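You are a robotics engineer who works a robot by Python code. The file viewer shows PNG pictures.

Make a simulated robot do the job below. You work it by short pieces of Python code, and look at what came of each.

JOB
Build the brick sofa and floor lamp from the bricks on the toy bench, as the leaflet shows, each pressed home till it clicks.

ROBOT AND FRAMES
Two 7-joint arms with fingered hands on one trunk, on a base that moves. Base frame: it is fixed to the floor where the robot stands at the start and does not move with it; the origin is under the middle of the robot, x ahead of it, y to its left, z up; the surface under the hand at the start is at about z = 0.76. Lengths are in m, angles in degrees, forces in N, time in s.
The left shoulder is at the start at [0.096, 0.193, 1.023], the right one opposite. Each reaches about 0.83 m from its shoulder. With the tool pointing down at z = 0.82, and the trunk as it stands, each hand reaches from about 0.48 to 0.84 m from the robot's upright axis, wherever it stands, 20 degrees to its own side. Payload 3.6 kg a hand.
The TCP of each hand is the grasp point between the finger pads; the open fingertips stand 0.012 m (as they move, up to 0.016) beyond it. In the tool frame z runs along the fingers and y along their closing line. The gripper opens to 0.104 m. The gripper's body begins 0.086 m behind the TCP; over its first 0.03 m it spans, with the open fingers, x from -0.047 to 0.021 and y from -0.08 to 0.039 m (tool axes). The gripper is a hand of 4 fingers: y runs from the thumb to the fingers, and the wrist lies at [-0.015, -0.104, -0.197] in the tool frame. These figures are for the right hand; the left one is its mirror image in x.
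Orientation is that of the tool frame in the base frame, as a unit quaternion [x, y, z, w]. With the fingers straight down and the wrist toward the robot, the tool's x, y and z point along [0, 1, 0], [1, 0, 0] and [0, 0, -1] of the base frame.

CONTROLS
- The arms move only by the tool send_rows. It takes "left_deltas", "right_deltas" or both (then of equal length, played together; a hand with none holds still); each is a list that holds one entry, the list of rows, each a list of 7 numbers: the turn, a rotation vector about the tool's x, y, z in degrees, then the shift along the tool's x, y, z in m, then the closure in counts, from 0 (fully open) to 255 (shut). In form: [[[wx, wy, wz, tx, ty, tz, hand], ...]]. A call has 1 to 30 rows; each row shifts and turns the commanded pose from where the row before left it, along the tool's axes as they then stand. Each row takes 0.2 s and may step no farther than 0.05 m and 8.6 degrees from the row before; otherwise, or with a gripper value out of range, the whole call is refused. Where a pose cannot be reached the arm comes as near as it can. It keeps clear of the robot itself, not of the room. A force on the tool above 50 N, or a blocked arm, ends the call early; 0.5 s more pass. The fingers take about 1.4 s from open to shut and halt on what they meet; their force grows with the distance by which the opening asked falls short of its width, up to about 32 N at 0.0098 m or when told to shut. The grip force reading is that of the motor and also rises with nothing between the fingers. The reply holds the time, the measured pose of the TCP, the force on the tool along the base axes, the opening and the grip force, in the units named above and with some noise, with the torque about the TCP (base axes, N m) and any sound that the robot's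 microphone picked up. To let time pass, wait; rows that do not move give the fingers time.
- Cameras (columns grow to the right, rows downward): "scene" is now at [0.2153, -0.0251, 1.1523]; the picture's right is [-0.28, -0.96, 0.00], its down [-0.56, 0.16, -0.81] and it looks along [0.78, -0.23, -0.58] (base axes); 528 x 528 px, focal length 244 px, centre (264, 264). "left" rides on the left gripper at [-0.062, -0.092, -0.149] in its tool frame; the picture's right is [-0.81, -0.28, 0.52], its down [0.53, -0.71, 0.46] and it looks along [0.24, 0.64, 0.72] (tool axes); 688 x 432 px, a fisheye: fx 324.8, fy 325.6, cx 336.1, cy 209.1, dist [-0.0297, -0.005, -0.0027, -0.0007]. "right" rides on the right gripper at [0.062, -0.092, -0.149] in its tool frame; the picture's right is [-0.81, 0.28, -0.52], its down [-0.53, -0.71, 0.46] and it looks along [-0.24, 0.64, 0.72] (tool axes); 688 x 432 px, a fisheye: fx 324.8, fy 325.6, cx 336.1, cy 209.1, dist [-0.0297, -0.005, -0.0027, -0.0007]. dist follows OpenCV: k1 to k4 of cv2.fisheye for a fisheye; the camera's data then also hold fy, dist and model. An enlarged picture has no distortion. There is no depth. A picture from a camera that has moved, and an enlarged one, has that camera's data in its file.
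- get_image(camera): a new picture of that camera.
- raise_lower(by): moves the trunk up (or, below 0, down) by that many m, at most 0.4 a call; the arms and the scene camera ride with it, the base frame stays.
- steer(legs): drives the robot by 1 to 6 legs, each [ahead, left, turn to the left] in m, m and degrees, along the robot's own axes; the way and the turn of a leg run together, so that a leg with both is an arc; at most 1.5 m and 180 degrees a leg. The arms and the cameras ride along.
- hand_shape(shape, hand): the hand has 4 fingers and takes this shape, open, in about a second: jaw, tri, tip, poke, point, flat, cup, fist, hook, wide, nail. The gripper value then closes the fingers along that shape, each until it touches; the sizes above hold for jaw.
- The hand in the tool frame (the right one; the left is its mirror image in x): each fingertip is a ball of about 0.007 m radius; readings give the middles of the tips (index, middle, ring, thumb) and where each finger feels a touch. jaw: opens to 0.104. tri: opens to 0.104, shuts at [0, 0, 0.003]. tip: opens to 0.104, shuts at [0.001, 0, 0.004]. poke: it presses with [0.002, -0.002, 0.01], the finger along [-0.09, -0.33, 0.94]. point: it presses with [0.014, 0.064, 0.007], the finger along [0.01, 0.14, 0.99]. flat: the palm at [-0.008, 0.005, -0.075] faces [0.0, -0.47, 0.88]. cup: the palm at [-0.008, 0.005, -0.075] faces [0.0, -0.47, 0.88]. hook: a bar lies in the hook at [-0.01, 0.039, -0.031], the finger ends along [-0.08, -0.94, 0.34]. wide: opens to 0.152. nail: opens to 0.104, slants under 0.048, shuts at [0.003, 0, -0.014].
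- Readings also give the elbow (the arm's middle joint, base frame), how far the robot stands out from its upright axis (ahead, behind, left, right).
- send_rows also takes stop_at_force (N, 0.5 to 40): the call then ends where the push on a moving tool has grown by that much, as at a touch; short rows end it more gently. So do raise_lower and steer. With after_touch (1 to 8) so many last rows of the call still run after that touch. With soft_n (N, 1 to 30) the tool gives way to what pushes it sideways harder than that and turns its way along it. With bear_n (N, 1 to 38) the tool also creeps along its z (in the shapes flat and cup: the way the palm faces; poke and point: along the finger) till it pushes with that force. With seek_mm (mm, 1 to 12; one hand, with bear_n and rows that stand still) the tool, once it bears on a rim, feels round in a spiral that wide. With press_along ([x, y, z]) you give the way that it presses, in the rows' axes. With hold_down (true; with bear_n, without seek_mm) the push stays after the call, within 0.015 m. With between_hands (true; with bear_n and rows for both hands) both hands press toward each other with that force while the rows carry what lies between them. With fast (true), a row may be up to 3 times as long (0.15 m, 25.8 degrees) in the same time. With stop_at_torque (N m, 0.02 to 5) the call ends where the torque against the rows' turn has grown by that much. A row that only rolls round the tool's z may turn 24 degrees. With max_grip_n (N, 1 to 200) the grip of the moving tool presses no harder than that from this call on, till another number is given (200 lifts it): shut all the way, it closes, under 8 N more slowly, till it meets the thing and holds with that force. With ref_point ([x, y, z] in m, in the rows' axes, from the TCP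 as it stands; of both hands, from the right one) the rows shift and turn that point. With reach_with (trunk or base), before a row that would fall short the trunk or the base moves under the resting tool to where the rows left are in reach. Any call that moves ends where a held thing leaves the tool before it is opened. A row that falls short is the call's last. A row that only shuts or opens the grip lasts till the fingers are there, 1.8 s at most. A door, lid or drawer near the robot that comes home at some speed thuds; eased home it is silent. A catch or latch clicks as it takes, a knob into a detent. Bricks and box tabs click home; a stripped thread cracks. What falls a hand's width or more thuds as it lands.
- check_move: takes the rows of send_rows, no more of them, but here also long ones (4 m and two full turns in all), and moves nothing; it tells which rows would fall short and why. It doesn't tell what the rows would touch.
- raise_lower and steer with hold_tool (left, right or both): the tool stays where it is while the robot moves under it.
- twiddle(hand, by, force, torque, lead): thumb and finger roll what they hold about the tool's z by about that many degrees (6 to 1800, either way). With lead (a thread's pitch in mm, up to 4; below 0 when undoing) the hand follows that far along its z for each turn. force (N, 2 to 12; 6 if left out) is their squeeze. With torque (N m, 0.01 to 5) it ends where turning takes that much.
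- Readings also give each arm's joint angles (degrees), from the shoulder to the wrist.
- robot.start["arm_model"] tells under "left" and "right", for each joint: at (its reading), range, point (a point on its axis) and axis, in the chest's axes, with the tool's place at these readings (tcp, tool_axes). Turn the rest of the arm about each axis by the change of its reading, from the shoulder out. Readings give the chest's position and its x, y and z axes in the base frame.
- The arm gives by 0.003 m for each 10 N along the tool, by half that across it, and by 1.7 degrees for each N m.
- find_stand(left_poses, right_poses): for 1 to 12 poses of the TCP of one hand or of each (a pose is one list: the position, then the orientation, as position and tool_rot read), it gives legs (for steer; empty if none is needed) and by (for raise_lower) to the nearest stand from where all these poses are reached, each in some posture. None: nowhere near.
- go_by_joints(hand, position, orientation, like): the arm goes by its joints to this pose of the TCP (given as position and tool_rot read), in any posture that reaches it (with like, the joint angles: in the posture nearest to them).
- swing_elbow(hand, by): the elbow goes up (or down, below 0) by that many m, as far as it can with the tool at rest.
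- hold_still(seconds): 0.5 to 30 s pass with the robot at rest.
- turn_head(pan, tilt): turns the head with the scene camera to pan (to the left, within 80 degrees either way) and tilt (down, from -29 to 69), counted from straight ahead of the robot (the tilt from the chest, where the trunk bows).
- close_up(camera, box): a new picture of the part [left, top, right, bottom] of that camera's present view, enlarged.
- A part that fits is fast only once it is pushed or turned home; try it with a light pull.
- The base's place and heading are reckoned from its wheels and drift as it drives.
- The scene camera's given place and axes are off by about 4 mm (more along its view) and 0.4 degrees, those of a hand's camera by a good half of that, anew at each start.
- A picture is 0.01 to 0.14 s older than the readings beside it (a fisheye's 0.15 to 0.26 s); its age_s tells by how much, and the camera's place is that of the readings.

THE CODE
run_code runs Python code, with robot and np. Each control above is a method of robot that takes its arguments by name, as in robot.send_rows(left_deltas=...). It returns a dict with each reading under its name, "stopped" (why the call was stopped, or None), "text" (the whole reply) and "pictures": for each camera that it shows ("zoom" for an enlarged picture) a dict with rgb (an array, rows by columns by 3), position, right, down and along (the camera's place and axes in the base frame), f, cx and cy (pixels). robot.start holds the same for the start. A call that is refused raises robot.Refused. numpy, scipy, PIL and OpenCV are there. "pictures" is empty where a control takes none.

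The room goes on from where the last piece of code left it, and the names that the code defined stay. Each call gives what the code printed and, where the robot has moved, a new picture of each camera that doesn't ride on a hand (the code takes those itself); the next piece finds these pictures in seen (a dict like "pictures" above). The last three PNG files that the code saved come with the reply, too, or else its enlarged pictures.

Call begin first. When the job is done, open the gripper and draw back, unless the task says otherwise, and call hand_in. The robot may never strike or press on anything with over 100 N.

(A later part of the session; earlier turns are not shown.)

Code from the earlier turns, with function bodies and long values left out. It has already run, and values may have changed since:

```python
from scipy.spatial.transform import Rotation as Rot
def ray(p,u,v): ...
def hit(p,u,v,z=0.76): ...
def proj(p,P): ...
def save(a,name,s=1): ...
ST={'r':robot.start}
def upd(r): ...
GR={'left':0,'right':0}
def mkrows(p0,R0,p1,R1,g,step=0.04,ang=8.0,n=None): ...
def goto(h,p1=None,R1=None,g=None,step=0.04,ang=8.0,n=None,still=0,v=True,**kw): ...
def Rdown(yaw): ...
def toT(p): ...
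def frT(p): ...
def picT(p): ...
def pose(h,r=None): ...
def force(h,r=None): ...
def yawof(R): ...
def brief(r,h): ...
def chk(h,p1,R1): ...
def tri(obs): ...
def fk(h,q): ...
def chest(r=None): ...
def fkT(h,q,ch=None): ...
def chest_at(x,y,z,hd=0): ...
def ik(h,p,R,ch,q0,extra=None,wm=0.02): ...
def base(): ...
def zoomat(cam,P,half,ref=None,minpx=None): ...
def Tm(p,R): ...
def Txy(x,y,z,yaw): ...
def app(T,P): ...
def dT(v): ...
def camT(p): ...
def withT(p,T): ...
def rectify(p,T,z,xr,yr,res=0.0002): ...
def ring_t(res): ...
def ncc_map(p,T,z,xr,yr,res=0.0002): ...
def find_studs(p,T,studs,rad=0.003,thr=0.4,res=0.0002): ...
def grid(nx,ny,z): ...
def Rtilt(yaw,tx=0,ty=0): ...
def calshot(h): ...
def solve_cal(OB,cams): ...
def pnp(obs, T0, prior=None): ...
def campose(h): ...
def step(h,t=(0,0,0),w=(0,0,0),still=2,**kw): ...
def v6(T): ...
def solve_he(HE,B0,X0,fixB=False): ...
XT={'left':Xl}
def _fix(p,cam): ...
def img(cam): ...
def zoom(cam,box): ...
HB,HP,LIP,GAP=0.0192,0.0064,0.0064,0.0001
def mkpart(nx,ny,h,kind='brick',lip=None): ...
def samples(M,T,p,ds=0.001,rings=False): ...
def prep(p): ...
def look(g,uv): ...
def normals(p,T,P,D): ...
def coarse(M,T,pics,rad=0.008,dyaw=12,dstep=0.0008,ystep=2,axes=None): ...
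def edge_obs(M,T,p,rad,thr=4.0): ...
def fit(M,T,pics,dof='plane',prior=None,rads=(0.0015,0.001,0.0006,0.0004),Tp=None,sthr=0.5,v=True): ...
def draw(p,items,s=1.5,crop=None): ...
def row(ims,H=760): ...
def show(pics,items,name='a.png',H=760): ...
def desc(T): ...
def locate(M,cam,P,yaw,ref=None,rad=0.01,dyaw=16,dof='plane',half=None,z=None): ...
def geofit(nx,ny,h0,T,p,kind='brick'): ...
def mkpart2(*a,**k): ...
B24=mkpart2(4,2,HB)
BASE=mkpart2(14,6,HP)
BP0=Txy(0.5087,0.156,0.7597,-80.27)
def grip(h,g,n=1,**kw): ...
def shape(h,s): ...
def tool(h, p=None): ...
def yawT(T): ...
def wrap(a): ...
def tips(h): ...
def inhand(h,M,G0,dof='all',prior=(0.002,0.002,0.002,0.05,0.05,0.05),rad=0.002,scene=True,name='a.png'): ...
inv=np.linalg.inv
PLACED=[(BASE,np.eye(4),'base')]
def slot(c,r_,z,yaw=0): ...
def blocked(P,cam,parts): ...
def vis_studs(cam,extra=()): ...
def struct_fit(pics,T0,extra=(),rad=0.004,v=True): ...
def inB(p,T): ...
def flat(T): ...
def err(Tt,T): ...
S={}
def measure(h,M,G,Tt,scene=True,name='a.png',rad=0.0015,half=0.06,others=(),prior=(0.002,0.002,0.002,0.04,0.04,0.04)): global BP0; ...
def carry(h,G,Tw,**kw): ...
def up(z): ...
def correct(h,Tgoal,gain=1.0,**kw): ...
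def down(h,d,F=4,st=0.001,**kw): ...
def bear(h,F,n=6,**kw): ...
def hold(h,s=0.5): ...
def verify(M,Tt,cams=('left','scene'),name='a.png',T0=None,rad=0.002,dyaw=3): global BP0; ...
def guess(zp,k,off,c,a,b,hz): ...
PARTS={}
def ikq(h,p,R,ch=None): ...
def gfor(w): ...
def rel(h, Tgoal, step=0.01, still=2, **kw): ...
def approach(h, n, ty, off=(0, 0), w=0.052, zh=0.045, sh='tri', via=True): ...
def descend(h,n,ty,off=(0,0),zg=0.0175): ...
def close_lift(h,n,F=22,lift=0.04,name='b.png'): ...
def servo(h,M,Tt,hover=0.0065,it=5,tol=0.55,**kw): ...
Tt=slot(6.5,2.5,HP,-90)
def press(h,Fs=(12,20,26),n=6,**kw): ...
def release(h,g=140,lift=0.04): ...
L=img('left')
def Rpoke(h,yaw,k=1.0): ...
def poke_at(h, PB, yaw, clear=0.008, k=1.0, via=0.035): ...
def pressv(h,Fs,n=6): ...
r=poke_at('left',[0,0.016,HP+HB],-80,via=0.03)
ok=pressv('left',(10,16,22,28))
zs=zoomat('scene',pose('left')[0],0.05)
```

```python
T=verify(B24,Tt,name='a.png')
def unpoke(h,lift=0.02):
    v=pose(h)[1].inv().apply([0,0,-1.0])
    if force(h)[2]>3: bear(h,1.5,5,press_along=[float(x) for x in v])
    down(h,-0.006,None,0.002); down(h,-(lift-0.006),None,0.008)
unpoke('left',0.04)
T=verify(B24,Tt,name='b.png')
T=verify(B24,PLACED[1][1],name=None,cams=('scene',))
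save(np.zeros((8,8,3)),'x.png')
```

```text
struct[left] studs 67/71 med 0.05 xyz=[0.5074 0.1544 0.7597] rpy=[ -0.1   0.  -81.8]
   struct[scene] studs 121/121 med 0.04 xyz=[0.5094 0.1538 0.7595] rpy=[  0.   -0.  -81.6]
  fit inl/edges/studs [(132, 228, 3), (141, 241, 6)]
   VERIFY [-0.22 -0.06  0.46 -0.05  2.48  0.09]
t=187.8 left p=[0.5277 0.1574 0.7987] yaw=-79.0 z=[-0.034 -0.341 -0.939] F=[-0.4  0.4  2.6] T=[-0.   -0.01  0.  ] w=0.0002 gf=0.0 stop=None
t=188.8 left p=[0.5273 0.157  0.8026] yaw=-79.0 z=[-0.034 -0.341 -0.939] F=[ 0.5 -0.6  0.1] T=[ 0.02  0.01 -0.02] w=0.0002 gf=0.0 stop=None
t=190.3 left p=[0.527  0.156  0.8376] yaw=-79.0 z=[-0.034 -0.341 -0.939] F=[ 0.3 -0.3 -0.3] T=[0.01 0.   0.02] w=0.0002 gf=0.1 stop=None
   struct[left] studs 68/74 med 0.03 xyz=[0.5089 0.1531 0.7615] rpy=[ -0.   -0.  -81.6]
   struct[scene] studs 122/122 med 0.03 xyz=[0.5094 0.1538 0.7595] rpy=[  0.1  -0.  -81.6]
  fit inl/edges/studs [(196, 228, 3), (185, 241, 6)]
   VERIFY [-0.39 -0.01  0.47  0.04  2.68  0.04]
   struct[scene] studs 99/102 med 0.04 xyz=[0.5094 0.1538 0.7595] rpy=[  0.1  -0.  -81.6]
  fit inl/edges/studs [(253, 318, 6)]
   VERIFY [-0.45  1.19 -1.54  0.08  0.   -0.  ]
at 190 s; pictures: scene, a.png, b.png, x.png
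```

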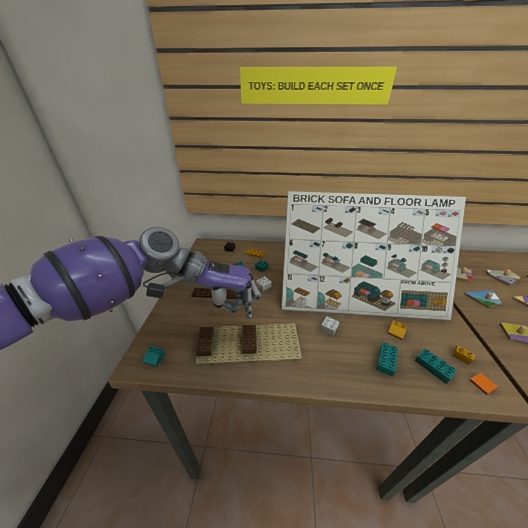

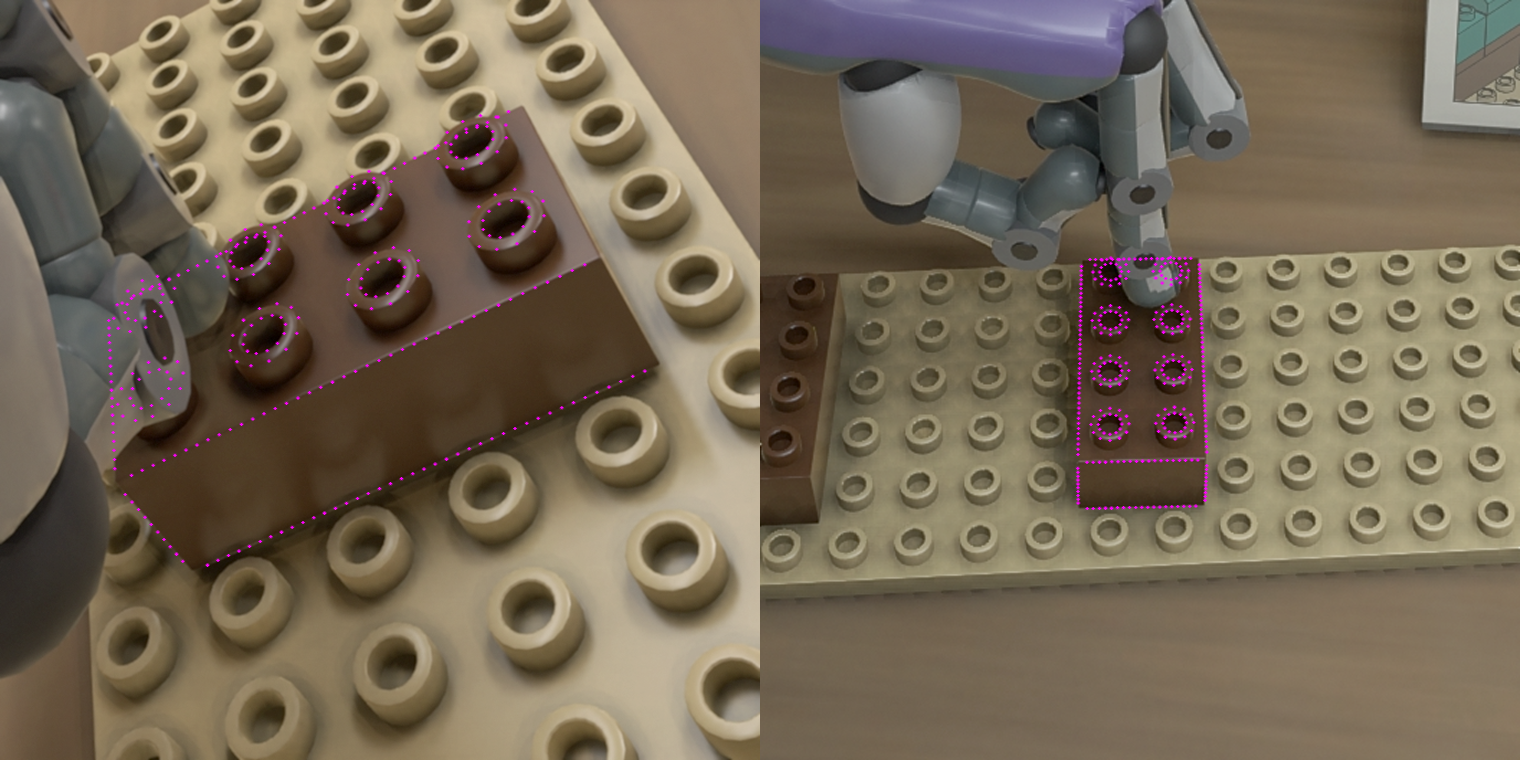

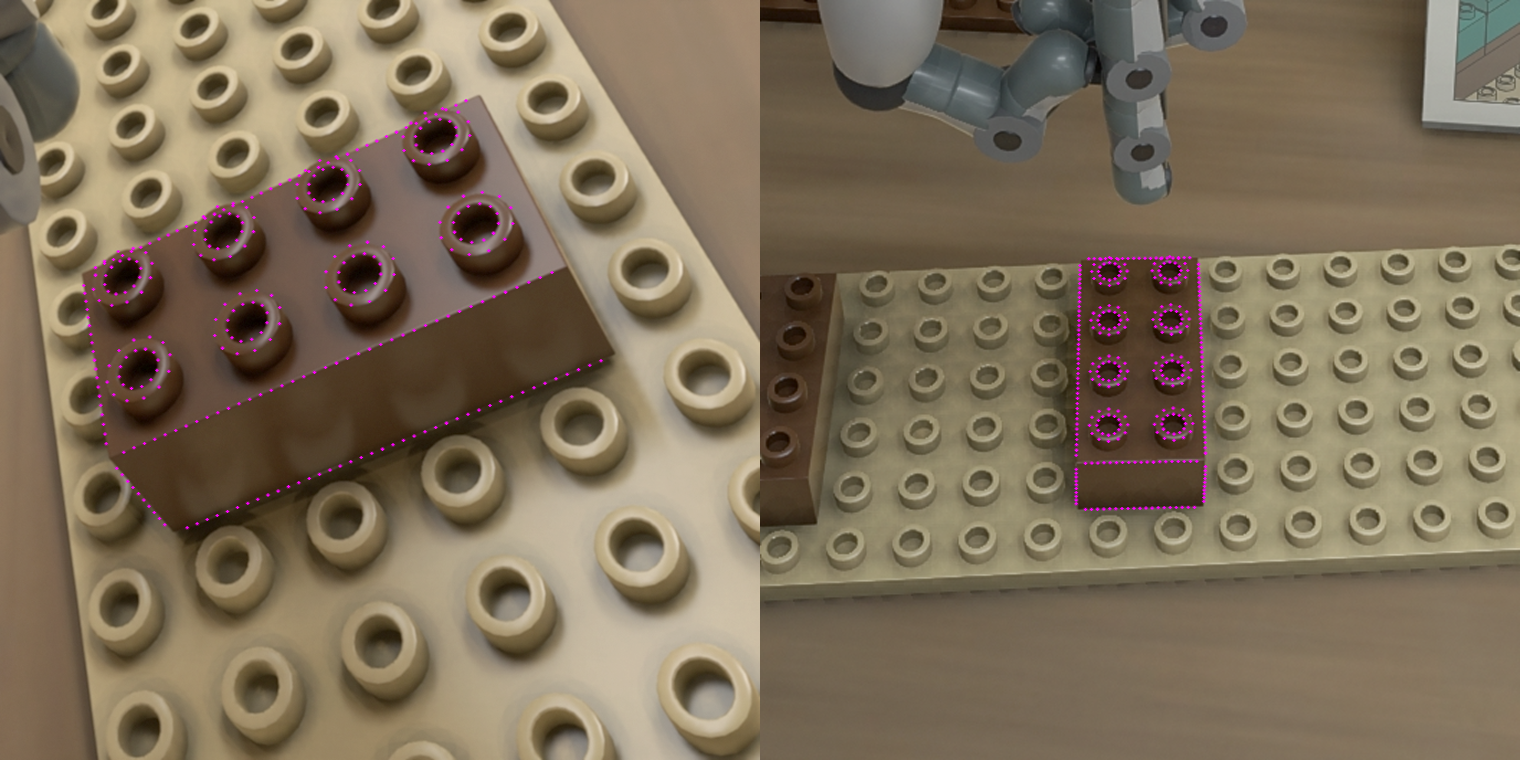

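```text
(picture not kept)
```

```python
r=poke_at('left',[-0.004,0.0,HP+HB+0.001],-80,via=0.02); tips('left')
ok=pressv('left',(12,20,28)); tips('left'); print(ok)
T=verify(B24,Tt,name='a.png')
```

```text
tip err [-0.9  0.2  8.4]
t=194.6 left p=[0.5117 0.1584 0.7957] yaw=-79.0 z=[-0.034 -0.341 -0.939] F=[-0.6 -0.7  2. ] T=[ 0.02 -0.04 -0.02] w=0.0002 gf=0.2 stop=stopped in row 11 (left hand): the force on the tool changed by as much as was asked; the commanded pose now lies on the row's line, as far along as the tool got
   > stopped in row 11 (left hand): the force on the tool changed by as much as was asked; the commanded pose now lies on the row's line, as far along as the tool got
   tips [[-2.0, 1.2, 2.6], [9.4, -3.4, -46.3], [25.2, -7.3, -56.7], [-6.4, -3.5, -41.2]] touch [[-0.0011, -0.0038, 0.005], None, None, None]
t=196.0 left p=[0.5114 0.158  0.7953] yaw=-78.8 z=[-0.03  -0.345 -0.938] F=[-3.8  0.1 12.2] T=[-0.08  0.05  0.  ] w=0.0002 gf=0.1 stop=None
t=197.4 left p=[0.5114 0.1579 0.7951] yaw=-78.8 z=[-0.029 -0.348 -0.937] F=[-3.8 -0.2 19. ] T=[-0.1   0.04 -0.03] w=0.0002 gf=0.1 stop=None
t=198.8 left p=[0.5129 0.1576 0.7924] yaw=-78.8 z=[-0.025 -0.353 -0.935] F=[-4.5 -1.3 28. ] T=[-0.15  0.07  0.  ] w=0.0002 gf=0.1 stop=None
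   > heard: click
   tips [[-2.8, -0.7, 1.9], [9.4, -3.4, -46.3], [25.2, -7.3, -56.7], [-6.4, -3.5, -41.2]] touch [[-0.0013, 0.0018, 0.0085], None, None, None]
True
   struct[left] studs 53/57 med 0.05 xyz=[0.5095 0.1546 0.7606] rpy=[ -0.   -0.1 -81.6]
   struct[scene] studs 110/110 med 0.03 xyz=[0.5095 0.1538 0.7596] rpy=[  0.1  -0.1 -81.6]
  fit inl/edges/studs [(116, 273, 1), (165, 241, 4)]
   VERIFY [-0.56  0.09 -0.07  0.18  1.09  0.27]
at 199 s; pictures: scene, a.png
```

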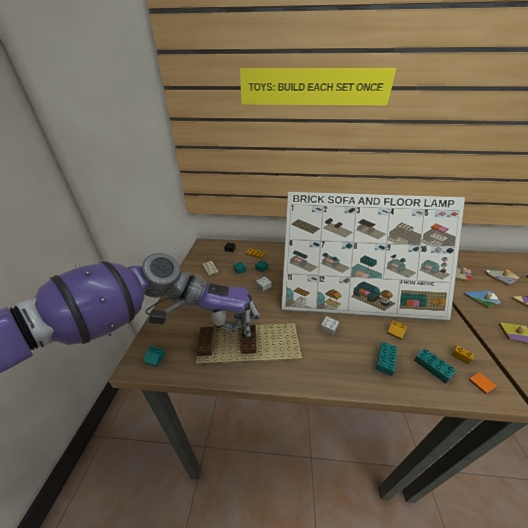

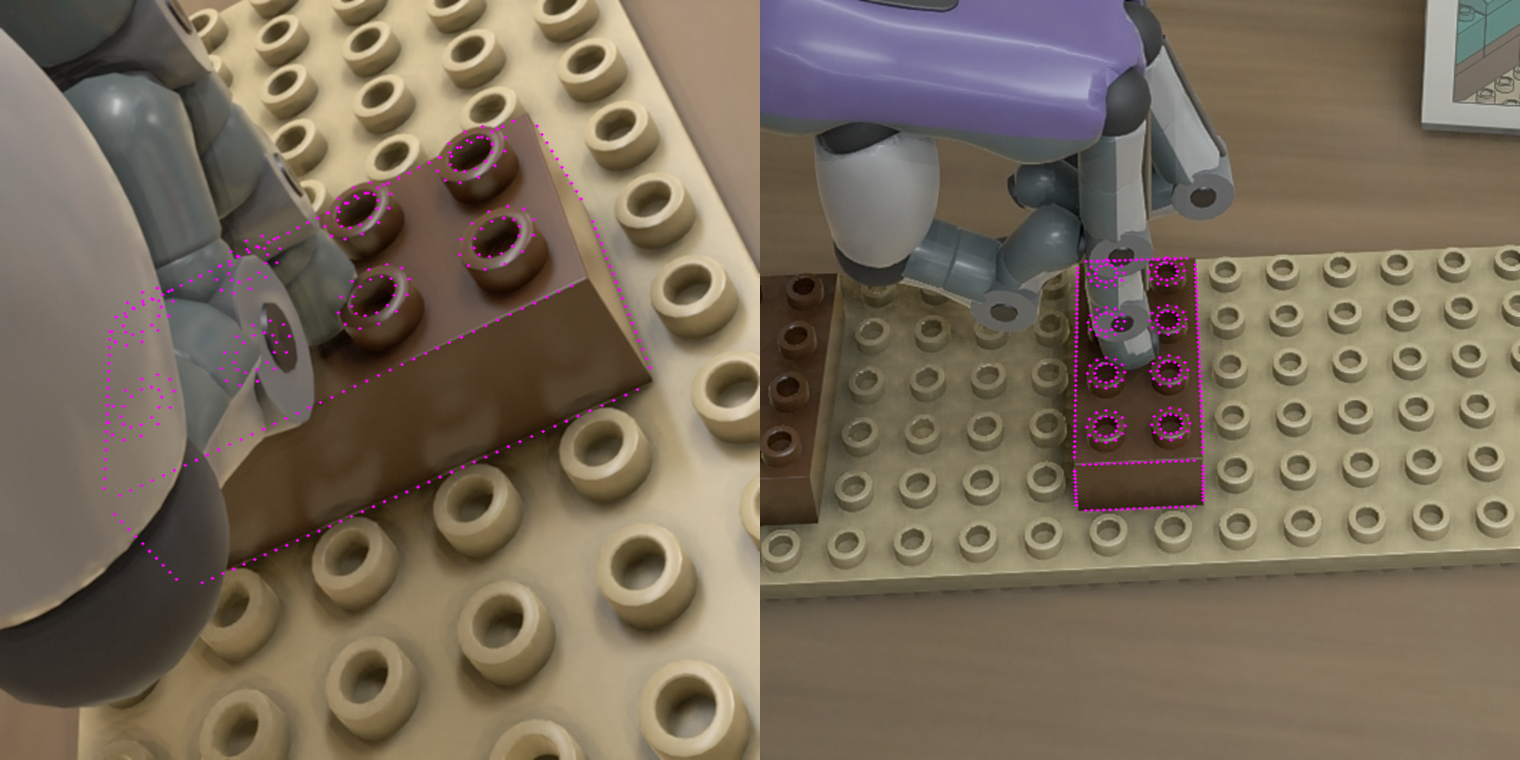

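```python
unpoke('left',0.05)
PLACED=PLACED[:1]
T=verify(B24,Tt,name='a.png')
r=goto('left',app(BP0,[-0.11,0.0,0.08]),Rdown(-30),still=3)
T1=verify(B24,slot(0.5,2.5,HP,-90),name='b.png')
T2=verify(B24,Tt,name=None)
save(np.zeros((8,8,3)),'x.png')
```

```text
t=200.3 left p=[0.5101 0.1593 0.7934] yaw=-78.7 z=[-0.03  -0.337 -0.941] F=[-1.5 -0.3  2.4] T=[ 0.01 -0.    0.01] w=0.0002 gf=0.0 stop=None
t=201.4 left p=[0.5113 0.1584 0.7994] yaw=-78.7 z=[-0.028 -0.336 -0.941] F=[ 0.3 -1.6 -0.3] T=[-0.03 -0.01  0.  ] w=0.0002 gf=0.1 stop=None
t=203.0 left p=[0.5121 0.1593 0.843 ] yaw=-78.7 z=[-0.028 -0.336 -0.941] F=[-0.9 -0.2 -0.3] T=[-0.01 -0.02 -0.01] w=0.0002 gf=0.1 stop=None
   struct[left] studs 56/64 med 0.04 xyz=[0.5119 0.1545 0.763 ] rpy=[ -0.1   0.1 -81.6]
   struct[scene] studs 114/114 med 0.03 xyz=[0.5117 0.1512 0.7596] rpy=[  0.1  -0.  -81.6]
  fit inl/edges/studs [(214, 273, 4), (192, 241, 6)]
   VERIFY [-0.44  0.01  0.02  0.15  0.82  0.12]
t=205.0 left p=[0.497  0.2608 0.8386] yaw=-30.2 z=[ 0.003  0.003 -1.   ] F=[-0.3 -0.8  0.4] T=[ 0.   -0.03 -0.02] w=0.0002 gf=0.0 stop=None
   struct[left] studs 38/38 med 0.04 xyz=[0.5117 0.1508 0.7598] rpy=[  0.1   0.2 -81.8]
   struct[scene] studs 88/91 med 0.04 xyz=[0.5116 0.1513 0.7596] rpy=[  0.1  -0.  -81.6]
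  fit inl/edges/studs [(205, 241, 7), (241, 318, 6)]
   VERIFY [-0.37  0.34 -0.53 -0.07  0.8   0.02]
   struct[left] studs 75/81 med 0.02 xyz=[0.5116 0.1509 0.7601] rpy=[ -0.1   0.2 -81.8]
   struct[scene] studs 117/117 med 0.03 xyz=[0.5116 0.1513 0.7596] rpy=[  0.1  -0.  -81.6]
  fit inl/edges/studs [(245, 318, 6), (160, 241, 7)]
   VERIFY [-0.24  0.15 -0.27 -0.    0.55  0.13]
at 205 s; pictures: scene, a.png, b.png, x.png
```

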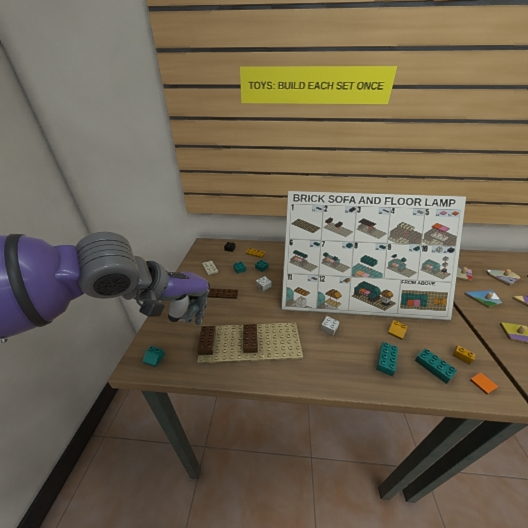

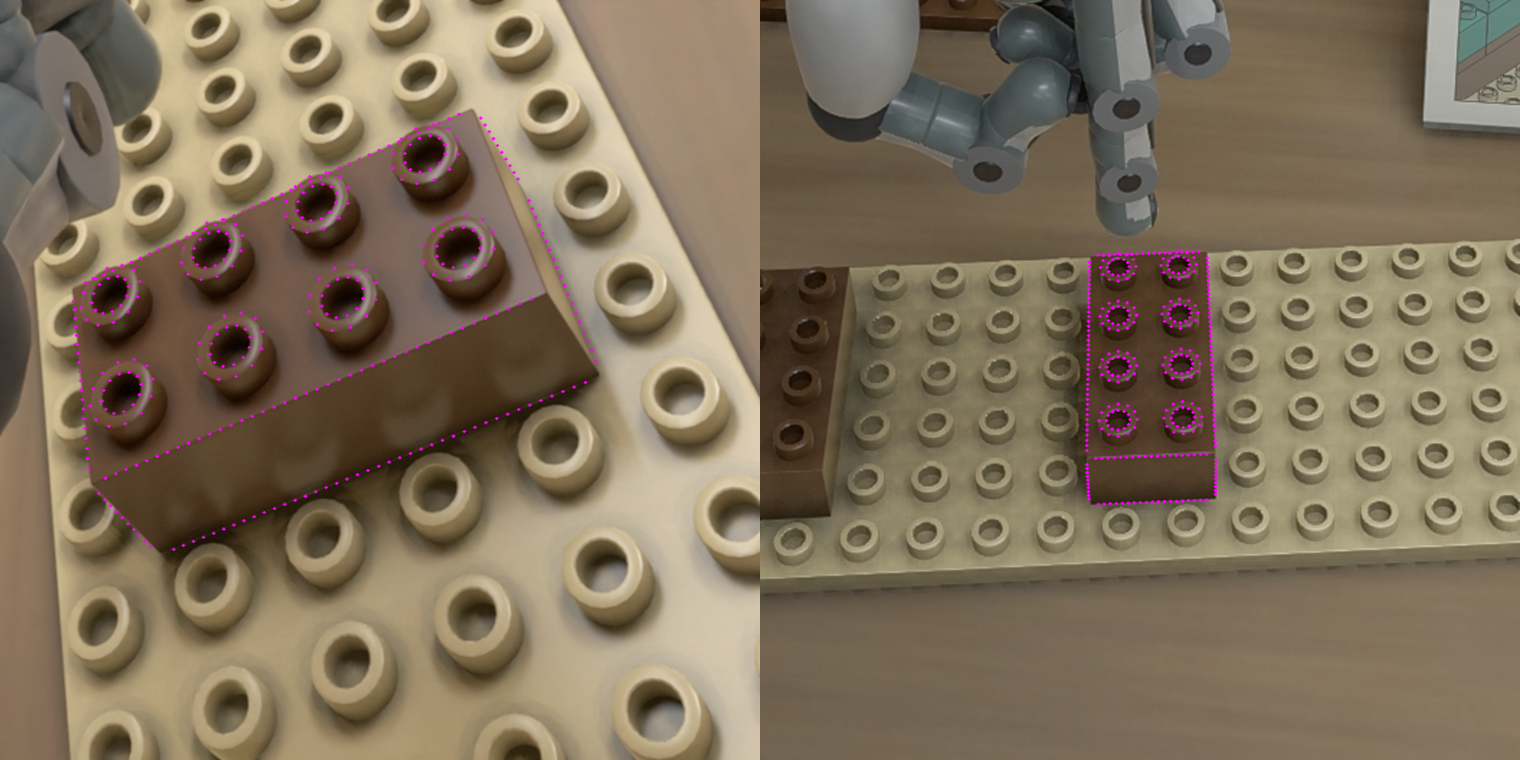

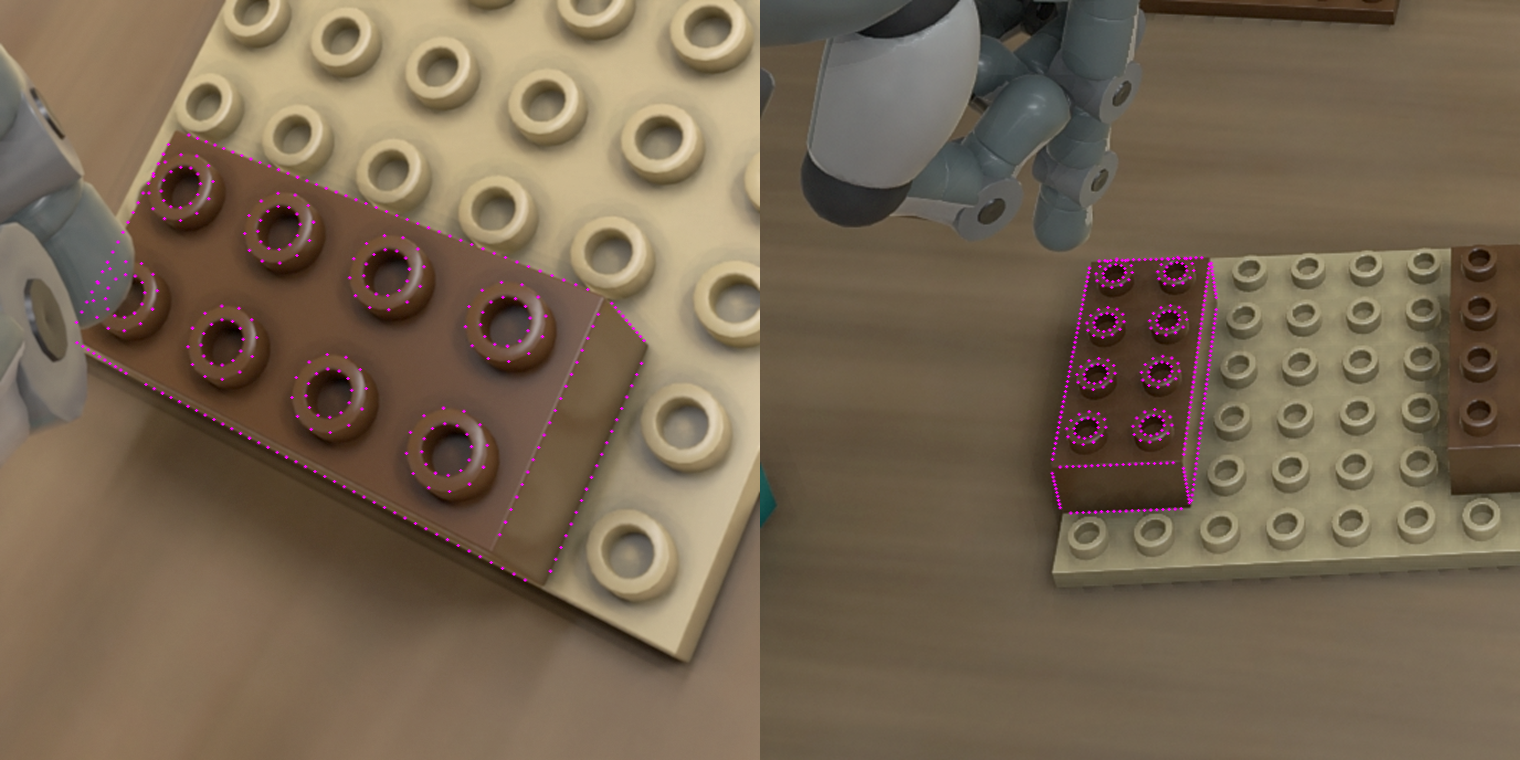

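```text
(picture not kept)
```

```python
HB0=HB; Z1=HP+0.0189
PLACED=[PLACED[0],(B24,slot(0.5,2.5,HP-0.0003,-90),'brown1'),(B24,slot(6.5,2.5,HP-0.0003,-90),'brown2')]
M,T=PARTS['bplate1']
r=goto('left',[0.60,0.28,0.86],Rdown(-80))
r=shape('left','wide')
for g in (12,20,28,36,44,52,20):
    r=grip('left',g,2); print(g,r['left_grip_width'],(np.array(r['left_fingertips'])*1000).round(1).tolist())
print(ikq('left',[*T[:2,3],0.765],Rdown(-88.7)))
r=goto('left',[T[0,3]-0.0,T[1,3],0.80],Rdown(yawT(T)),still=3)
p=img('left'); T,z_=locate(M,'left',T[:3,3],yawT(T),p,rad=0.004,dyaw=3); PARTS['bplate1']=(M,T); S['ToolW']=camT(p)@inv(XT['left'])
show([z_,zoomat('scene',T[:3,3]+[0,0,0.02],0.09)],[(M,T)])
```

```text
t=206.9 left p=[0.5992 0.2796 0.8606] yaw=-80.3 z=[-0.004 -0.008 -1.   ] F=[ 0.8 -0.4 -0.3] T=[ 0.02 -0.   -0.01] w=0.0002 gf=0.1 stop=None
12 0.1455 [[-5.6, 77.5, -10.2], [10.8, 80.2, -9.5], [28.0, 80.2, -14.4], [-0.2, -78.0, -11.5]]
20 0.1402 [[-5.9, 77.2, -8.4], [11.7, 76.6, -8.3], [26.7, 77.7, -11.7], [1.1, -78.5, -8.8]]
28 0.1342 [[-5.1, 74.8, -6.6], [10.9, 73.8, -6.1], [26.3, 75.7, -9.5], [-1.0, -73.9, -7.4]]
36 0.1316 [[-5.0, 71.0, -5.3], [11.5, 72.0, -5.3], [26.9, 72.9, -7.8], [-0.2, -70.1, -4.6]]
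44 0.1251 [[-6.1, 69.0, -3.8], [10.6, 70.0, -1.6], [27.0, 71.5, -5.8], [0.6, -70.4, -4.2]]
52 0.1216 [[-5.4, 60.8, -0.4], [11.2, 64.8, -1.3], [26.8, 67.4, -4.9], [-0.7, -52.6, 1.5]]
20 0.1396 [[-6.2, 76.0, -9.0], [10.9, 76.3, -8.2], [26.5, 77.6, -12.7], [0.6, -77.4, -8.9]]
(array([109.,  14., -74.,  11., 111., -75., -99.]), np.float64(0.0353), 9)
t=215.8 left p=[0.6295 0.2772 0.8324] yaw=-83.9 z=[ 0.004 -0.001 -1.   ] F=[0.5 0.2 0.2] T=[-0.01  0.   -0.01] w=0.1396 gf=0.2 stop=None
   > left hand out of reach, approached as far as the arm can: row 2 (row 2: the arm is stretched; short by 0.018 m and 2.0 degrees)
  fit inl/edges/studs [(336, 439, 11)]
   xyz=[0.6642 0.2744 0.7597] rpy=[  0.    0.  -88.9] 16.0
at 216 s; pictures: scene, a.png
```

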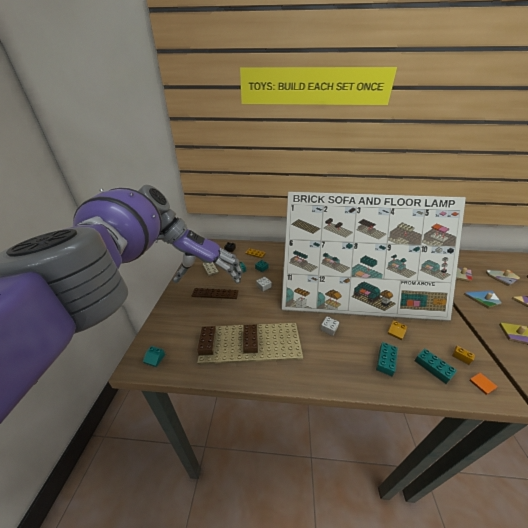

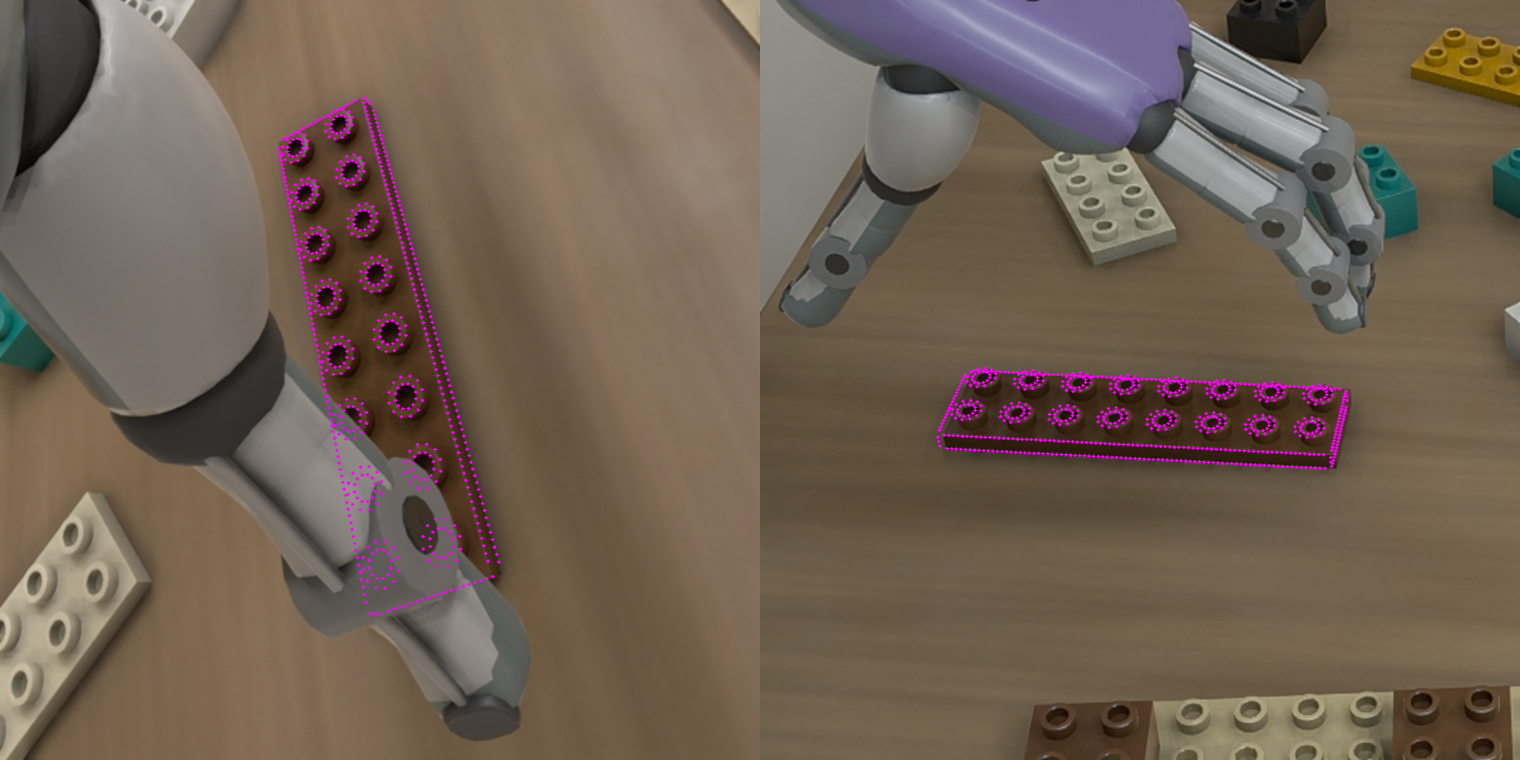

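```python
r=goto('left',[0.54,0.28,0.88],Rdown(-85))
r=upd(robot.steer(legs=[[0.13,0.0,0]])); brief(r,'left'); print(base(),r['stands out'])
r=upd(robot.turn_head(pan=10,tilt=42))
def relocate(parts=True):
    # find the base plate again with the scene camera and carry the other parts' places along
    global BP0
    q=img('scene'); s2=zoomat('scene',app(BP0,[0,0,0.01]),0.125,q)
    T,sc=coarse(BASE,BP0,[s2],0.007,2,0.001,1); T=struct_fit([s2],T)
    T=flat(T); D=T@inv(BP0); print('   shift',desc(inv(BP0)@T)); BP0=T
    if parts:
        for n,(M,Tp) in list(PARTS.items()): PARTS[n]=(M,D@Tp)
    return s2
s2=relocate(); show([s2],[(BASE,BP0)],H=600)
```

```text
t=217.3 left p=[0.5379 0.2771 0.88  ] yaw=-84.9 z=[-0.003  0.003 -1.   ] F=[ 0.  -1.  -0.9] T=[0. 0. 0.] w=0.1396 gf=0.1 stop=None
t=219.0 left p=[0.6674 0.2765 0.8782] yaw=-84.9 z=[-0.009  0.004 -1.   ] F=[ 0.4 -0.   0.8] T=[-0.04  0.01  0.01] w=0.1396 gf=0.0 stop=None
[ 0.0909  0.0767 -0.2   ] [0.635, 0.278, 0.47, 0.546]
   struct[scene] studs 80/80 med 0.04 xyz=[0.5112 0.1505 0.7596] rpy=[  0.    0.  -81.7]
   shift xyz=[ 0.0008 -0.0005  0.    ] rpy=[ 0.   0.  -0.1]
at 220 s; pictures: scene, a.png
```

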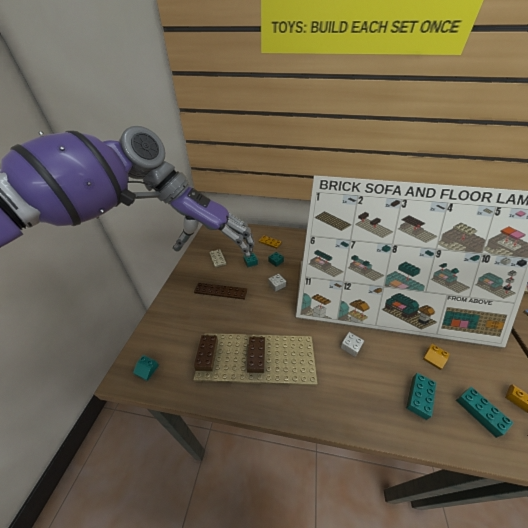

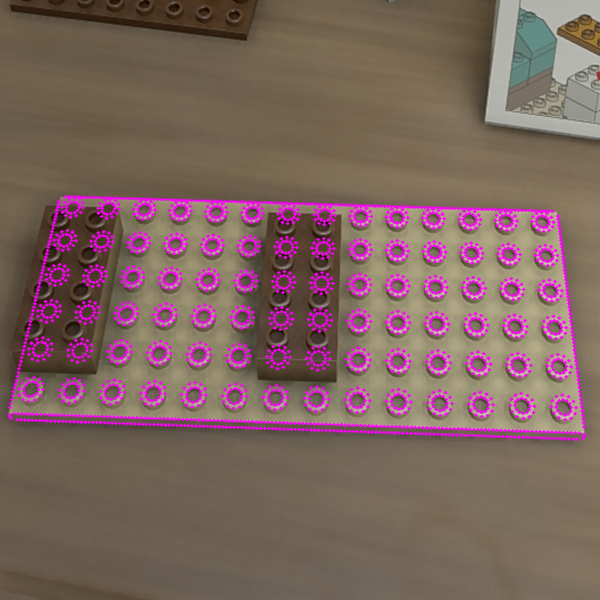

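```python
M,T=PARTS['bplate1']
r=goto('left',[T[0,3]-0.001,T[1,3],0.785],Rdown(yawT(T)),step=0.02,still=3)
p=img('left'); T,z_=locate(M,'left',T[:3,3],yawT(T),p,rad=0.004,dyaw=3); PARTS['bplate1']=(M,T); S['ToolW']=camT(p)@inv(XT['left'])
r=descend('left','bplate1',0,off=(0,-0.001),zg=0.002)
r=down('left',0.008,2); tips('left')
G,T=inhand('left',M,inv(tool('left'))@T,dof='plane',prior=None)
```

```text
t=221.7 left p=[0.6636 0.2735 0.7848] yaw=-89.0 z=[-0.001  0.004 -1.   ] F=[0.  0.  0.5] T=[-0.02  0.02  0.02] w=0.1396 gf=0.0 stop=None
  fit inl/edges/studs [(290, 471, 13)]
   xyz=[0.6648 0.272  0.7597] rpy=[  0.    0.  -88.9] 17.0
t=223.5 left p=[0.6629 0.272  0.7618] yaw=-89.0 z=[ 0.007 -0.004 -1.   ] F=[-0.3  0.2  0. ] T=[-0.01 -0.03  0.04] w=0.1396 gf=0.1 stop=None
t=225.2 left p=[0.6633 0.2701 0.7583] yaw=-89.0 z=[ 0.007 -0.004 -1.   ] F=[0.9 0.1 1.1] T=[-0.03 -0.04 -0.02] w=0.1397 gf=0.1 stop=stopped in row 6 (left hand): the force on the tool changed by as much as was asked; the commanded pose now lies on the row's line, as far along as the tool got
   > stopped in row 6 (left hand): the force on the tool changed by as much as was asked; the commanded pose now lies on the row's line, as far along as the tool got
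   tips [[-6.2, 76.0, -9.0], [10.9, 76.3, -8.2], [26.5, 77.6, -12.7], [0.6, -77.4, -8.9]] touch [None, [0.0064, 0.0807, -0.0009], None, None]
  fit inl/edges/studs [(250, 471, 12)]
   world xyz=[0.6622 0.2737 0.761 ] rpy=[  0.    0.  -88.9] in hand xyz=[-0.0003 -0.0011 -0.0014] rpy=[179.6  -0.3  89.8]
at 225 s; pictures: scene, a.png
```

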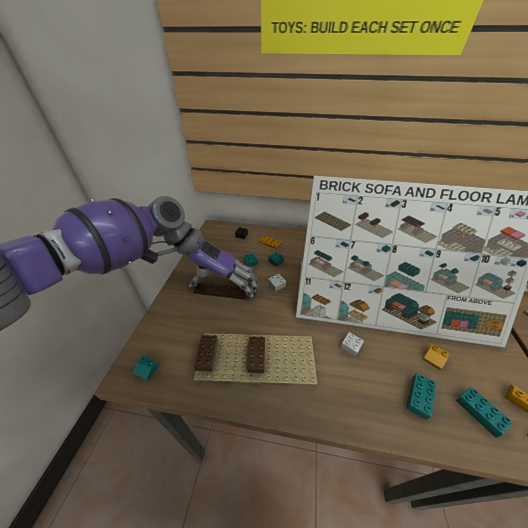

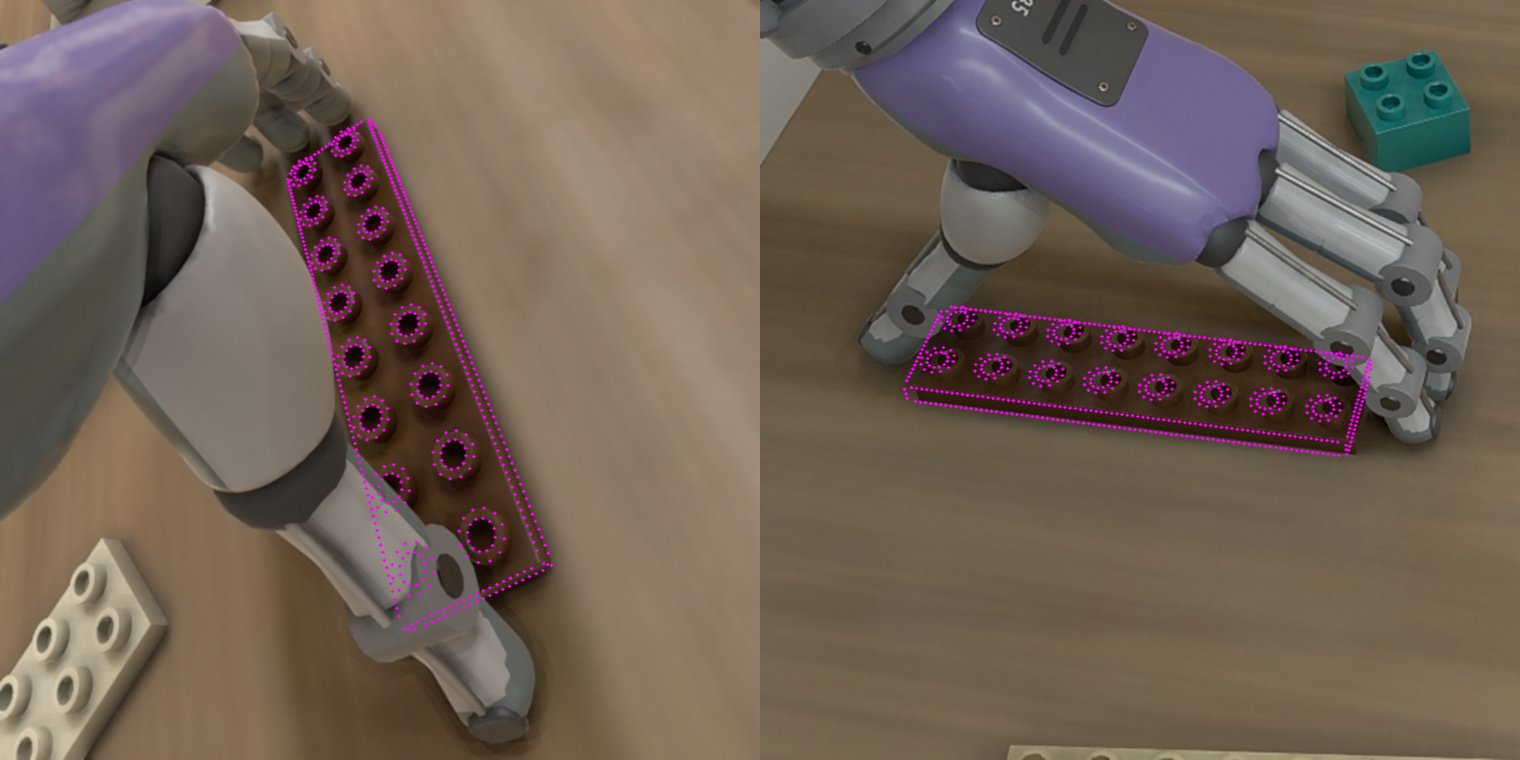

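```python
r=down('left',-0.002,None)
GR['left']=70
r=bear('left',2,8,max_grip_n=7); tips('left')
r=down('left',-0.012,None,0.002); tips('left')
G,T=inhand('left',M,Tm([0,-0.001,0.003],Rot.from_matrix(G[:3,:3])),rad=0.004,prior=(0.004,0.004,0.004,0.1,0.1,0.1))
```

```text
t=226.1 left p=[0.6616 0.2702 0.7613] yaw=-89.0 z=[ 0.009 -0.002 -1.   ] F=[ 0.7 -0.1 -0.1] T=[-0.01 -0.03 -0.01] w=0.1402 gf=0.0 stop=None
t=228.1 left p=[0.663  0.2698 0.7682] yaw=-89.0 z=[ 0.009 -0.004 -1.   ] F=[-1.3 -1.4  3.6] T=[0.09 0.01 0.01] w=0.1206 gf=5.3 stop=None
   tips [[-6.0, 65.7, -1.0], [11.6, 66.9, 0.3], [26.8, 60.6, -0.1], [-0.1, -69.1, -4.2]] touch [[-0.0057, 0.0623, 0.0012], [0.0113, 0.0614, 0.0016], None, [0.0003, -0.0649, 0.0008]]
t=229.8 left p=[0.6609 0.2718 0.7783] yaw=-89.0 z=[ 0.007 -0.003 -1.   ] F=[-0.2 -0.3  0.8] T=[ 0.02 -0.01  0.01] w=0.1126 gf=3.4 stop=None
   tips [[-6.0, 58.0, 1.8], [11.2, 60.7, 2.8], [28.2, 62.5, -0.9], [0.3, -60.3, -0.2]] touch None
  fit inl/edges/studs [(97, 314, 0)]
   world xyz=[0.6622 0.2721 0.7723] rpy=[ 12.4  -5.4 -91.2] in hand xyz=[-0.0013  0.      0.0058] rpy=[-168.     5.2   92.1]
at 230 s; pictures: scene, a.png
```

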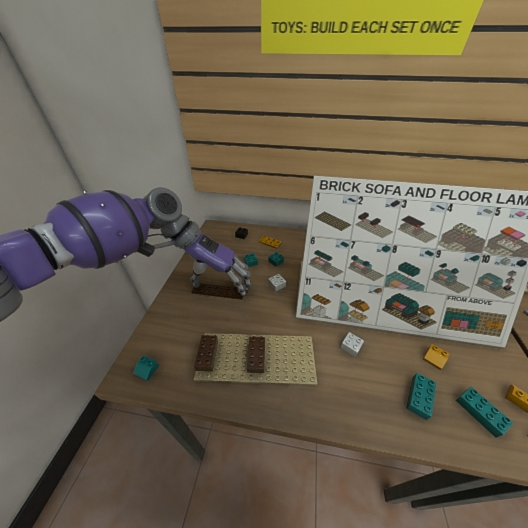

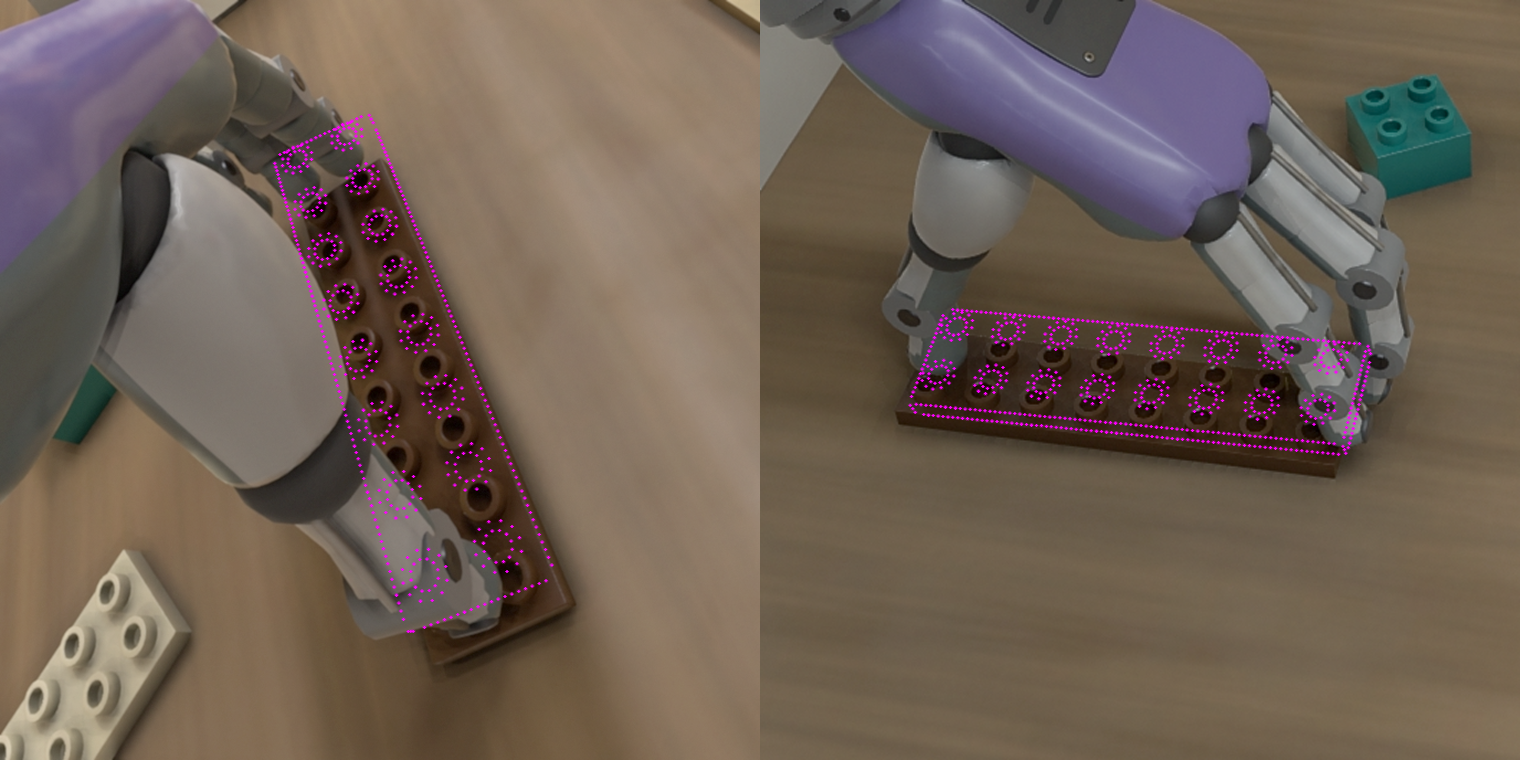

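```python
r=down('left',-0.035,None,0.01)
r=shape('left','tip'); r=grip('left',130,2); tips('left')
M,T=PARTS['bplate1']
r=goto('left',[T[0,3],T[1,3],0.79],Rdown(yawT(T)),step=0.02,still=3)
p=img('left'); T,z_=locate(M,'left',T[:3,3],yawT(T),p,rad=0.005,dyaw=4); PARTS['bplate1']=(M,T); S['ToolW']=camT(p)@inv(XT['left'])
r=descend('left','bplate1',0,zg=0.0235)
r=down('left',0.009,2.5); tips('left')
G,T=inhand('left',M,inv(tool('left'))@T,dof='z',prior=None)
```

```text
t=230.5 left p=[0.6618 0.271  0.7785] yaw=-89.1 z=[ 0.006 -0.001 -1.   ] F=[-0.5  0.5  3.8] T=[ 0.24 -0.01  0.05] w=0.1057 gf=7.1 stop=stopped in row 2 (left hand): the held thing left the tool; the commanded pose is now the measured one
   > stopped in row 2 (left hand): the held thing left the tool; the commanded pose is now the measured one
   tips [[0.8, 38.3, 4.1], [8.1, -3.0, -53.1], [25.6, -6.6, -60.7], [0.0, -39.9, 2.5]] touch [[0.0002, 0.0417, 0.0105], None, None, [0.0005, -0.0425, 0.0106]]
t=234.1 left p=[0.6642 0.272  0.7876] yaw=-89.0 z=[-0.003 -0.003 -1.   ] F=[-0.3 -0.7  0. ] T=[ 0.02  0.01 -0.01] w=0.0639 gf=7.1 stop=None
  fit inl/edges/studs [(147, 471, 2)]
   xyz=[0.6698 0.2693 0.7597] rpy=[  0.    0.  -88.2] 12.2
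t=235.2 left p=[0.6683 0.2687 0.7838] yaw=-87.9 z=[ 0.003  0.005 -1.   ] F=[ 0.3  0.7 -0.2] T=[0.01 0.05 0.  ] w=0.0639 gf=6.8 stop=None
t=237.1 left p=[0.6681 0.2684 0.7805] yaw=-87.9 z=[ 0.003  0.003 -1.   ] F=[-0.1  0.6  0.4] T=[-0.04 -0.01 -0.02] w=0.0639 gf=7.2 stop=stopped in row 7 (left hand): the force on the tool changed by as much as was asked; the commanded pose now lies on the row's line, as far along as the tool got
   > stopped in row 7 (left hand): the force on the tool changed by as much as was asked; the commanded pose now lies on the row's line, as far along as the tool got
   tips [[0.8, 38.3, 4.1], [7.8, -2.4, -58.1], [26.0, -3.9, -65.7], [0.6, -39.4, 2.6]] touch [[0.0013, 0.0422, 0.0111], None, None, [0.0001, -0.0424, 0.0104]]
  fit inl/edges/studs [(281, 471, 9)]
   world xyz=[0.6701 0.2684 0.7599] rpy=[ -0.1   0.1 -88.3] in hand xyz=[0.0011 0.001  0.0199] rpy=[179.8   0.2  90.2]
at 237 s; pictures: scene, a.png
```

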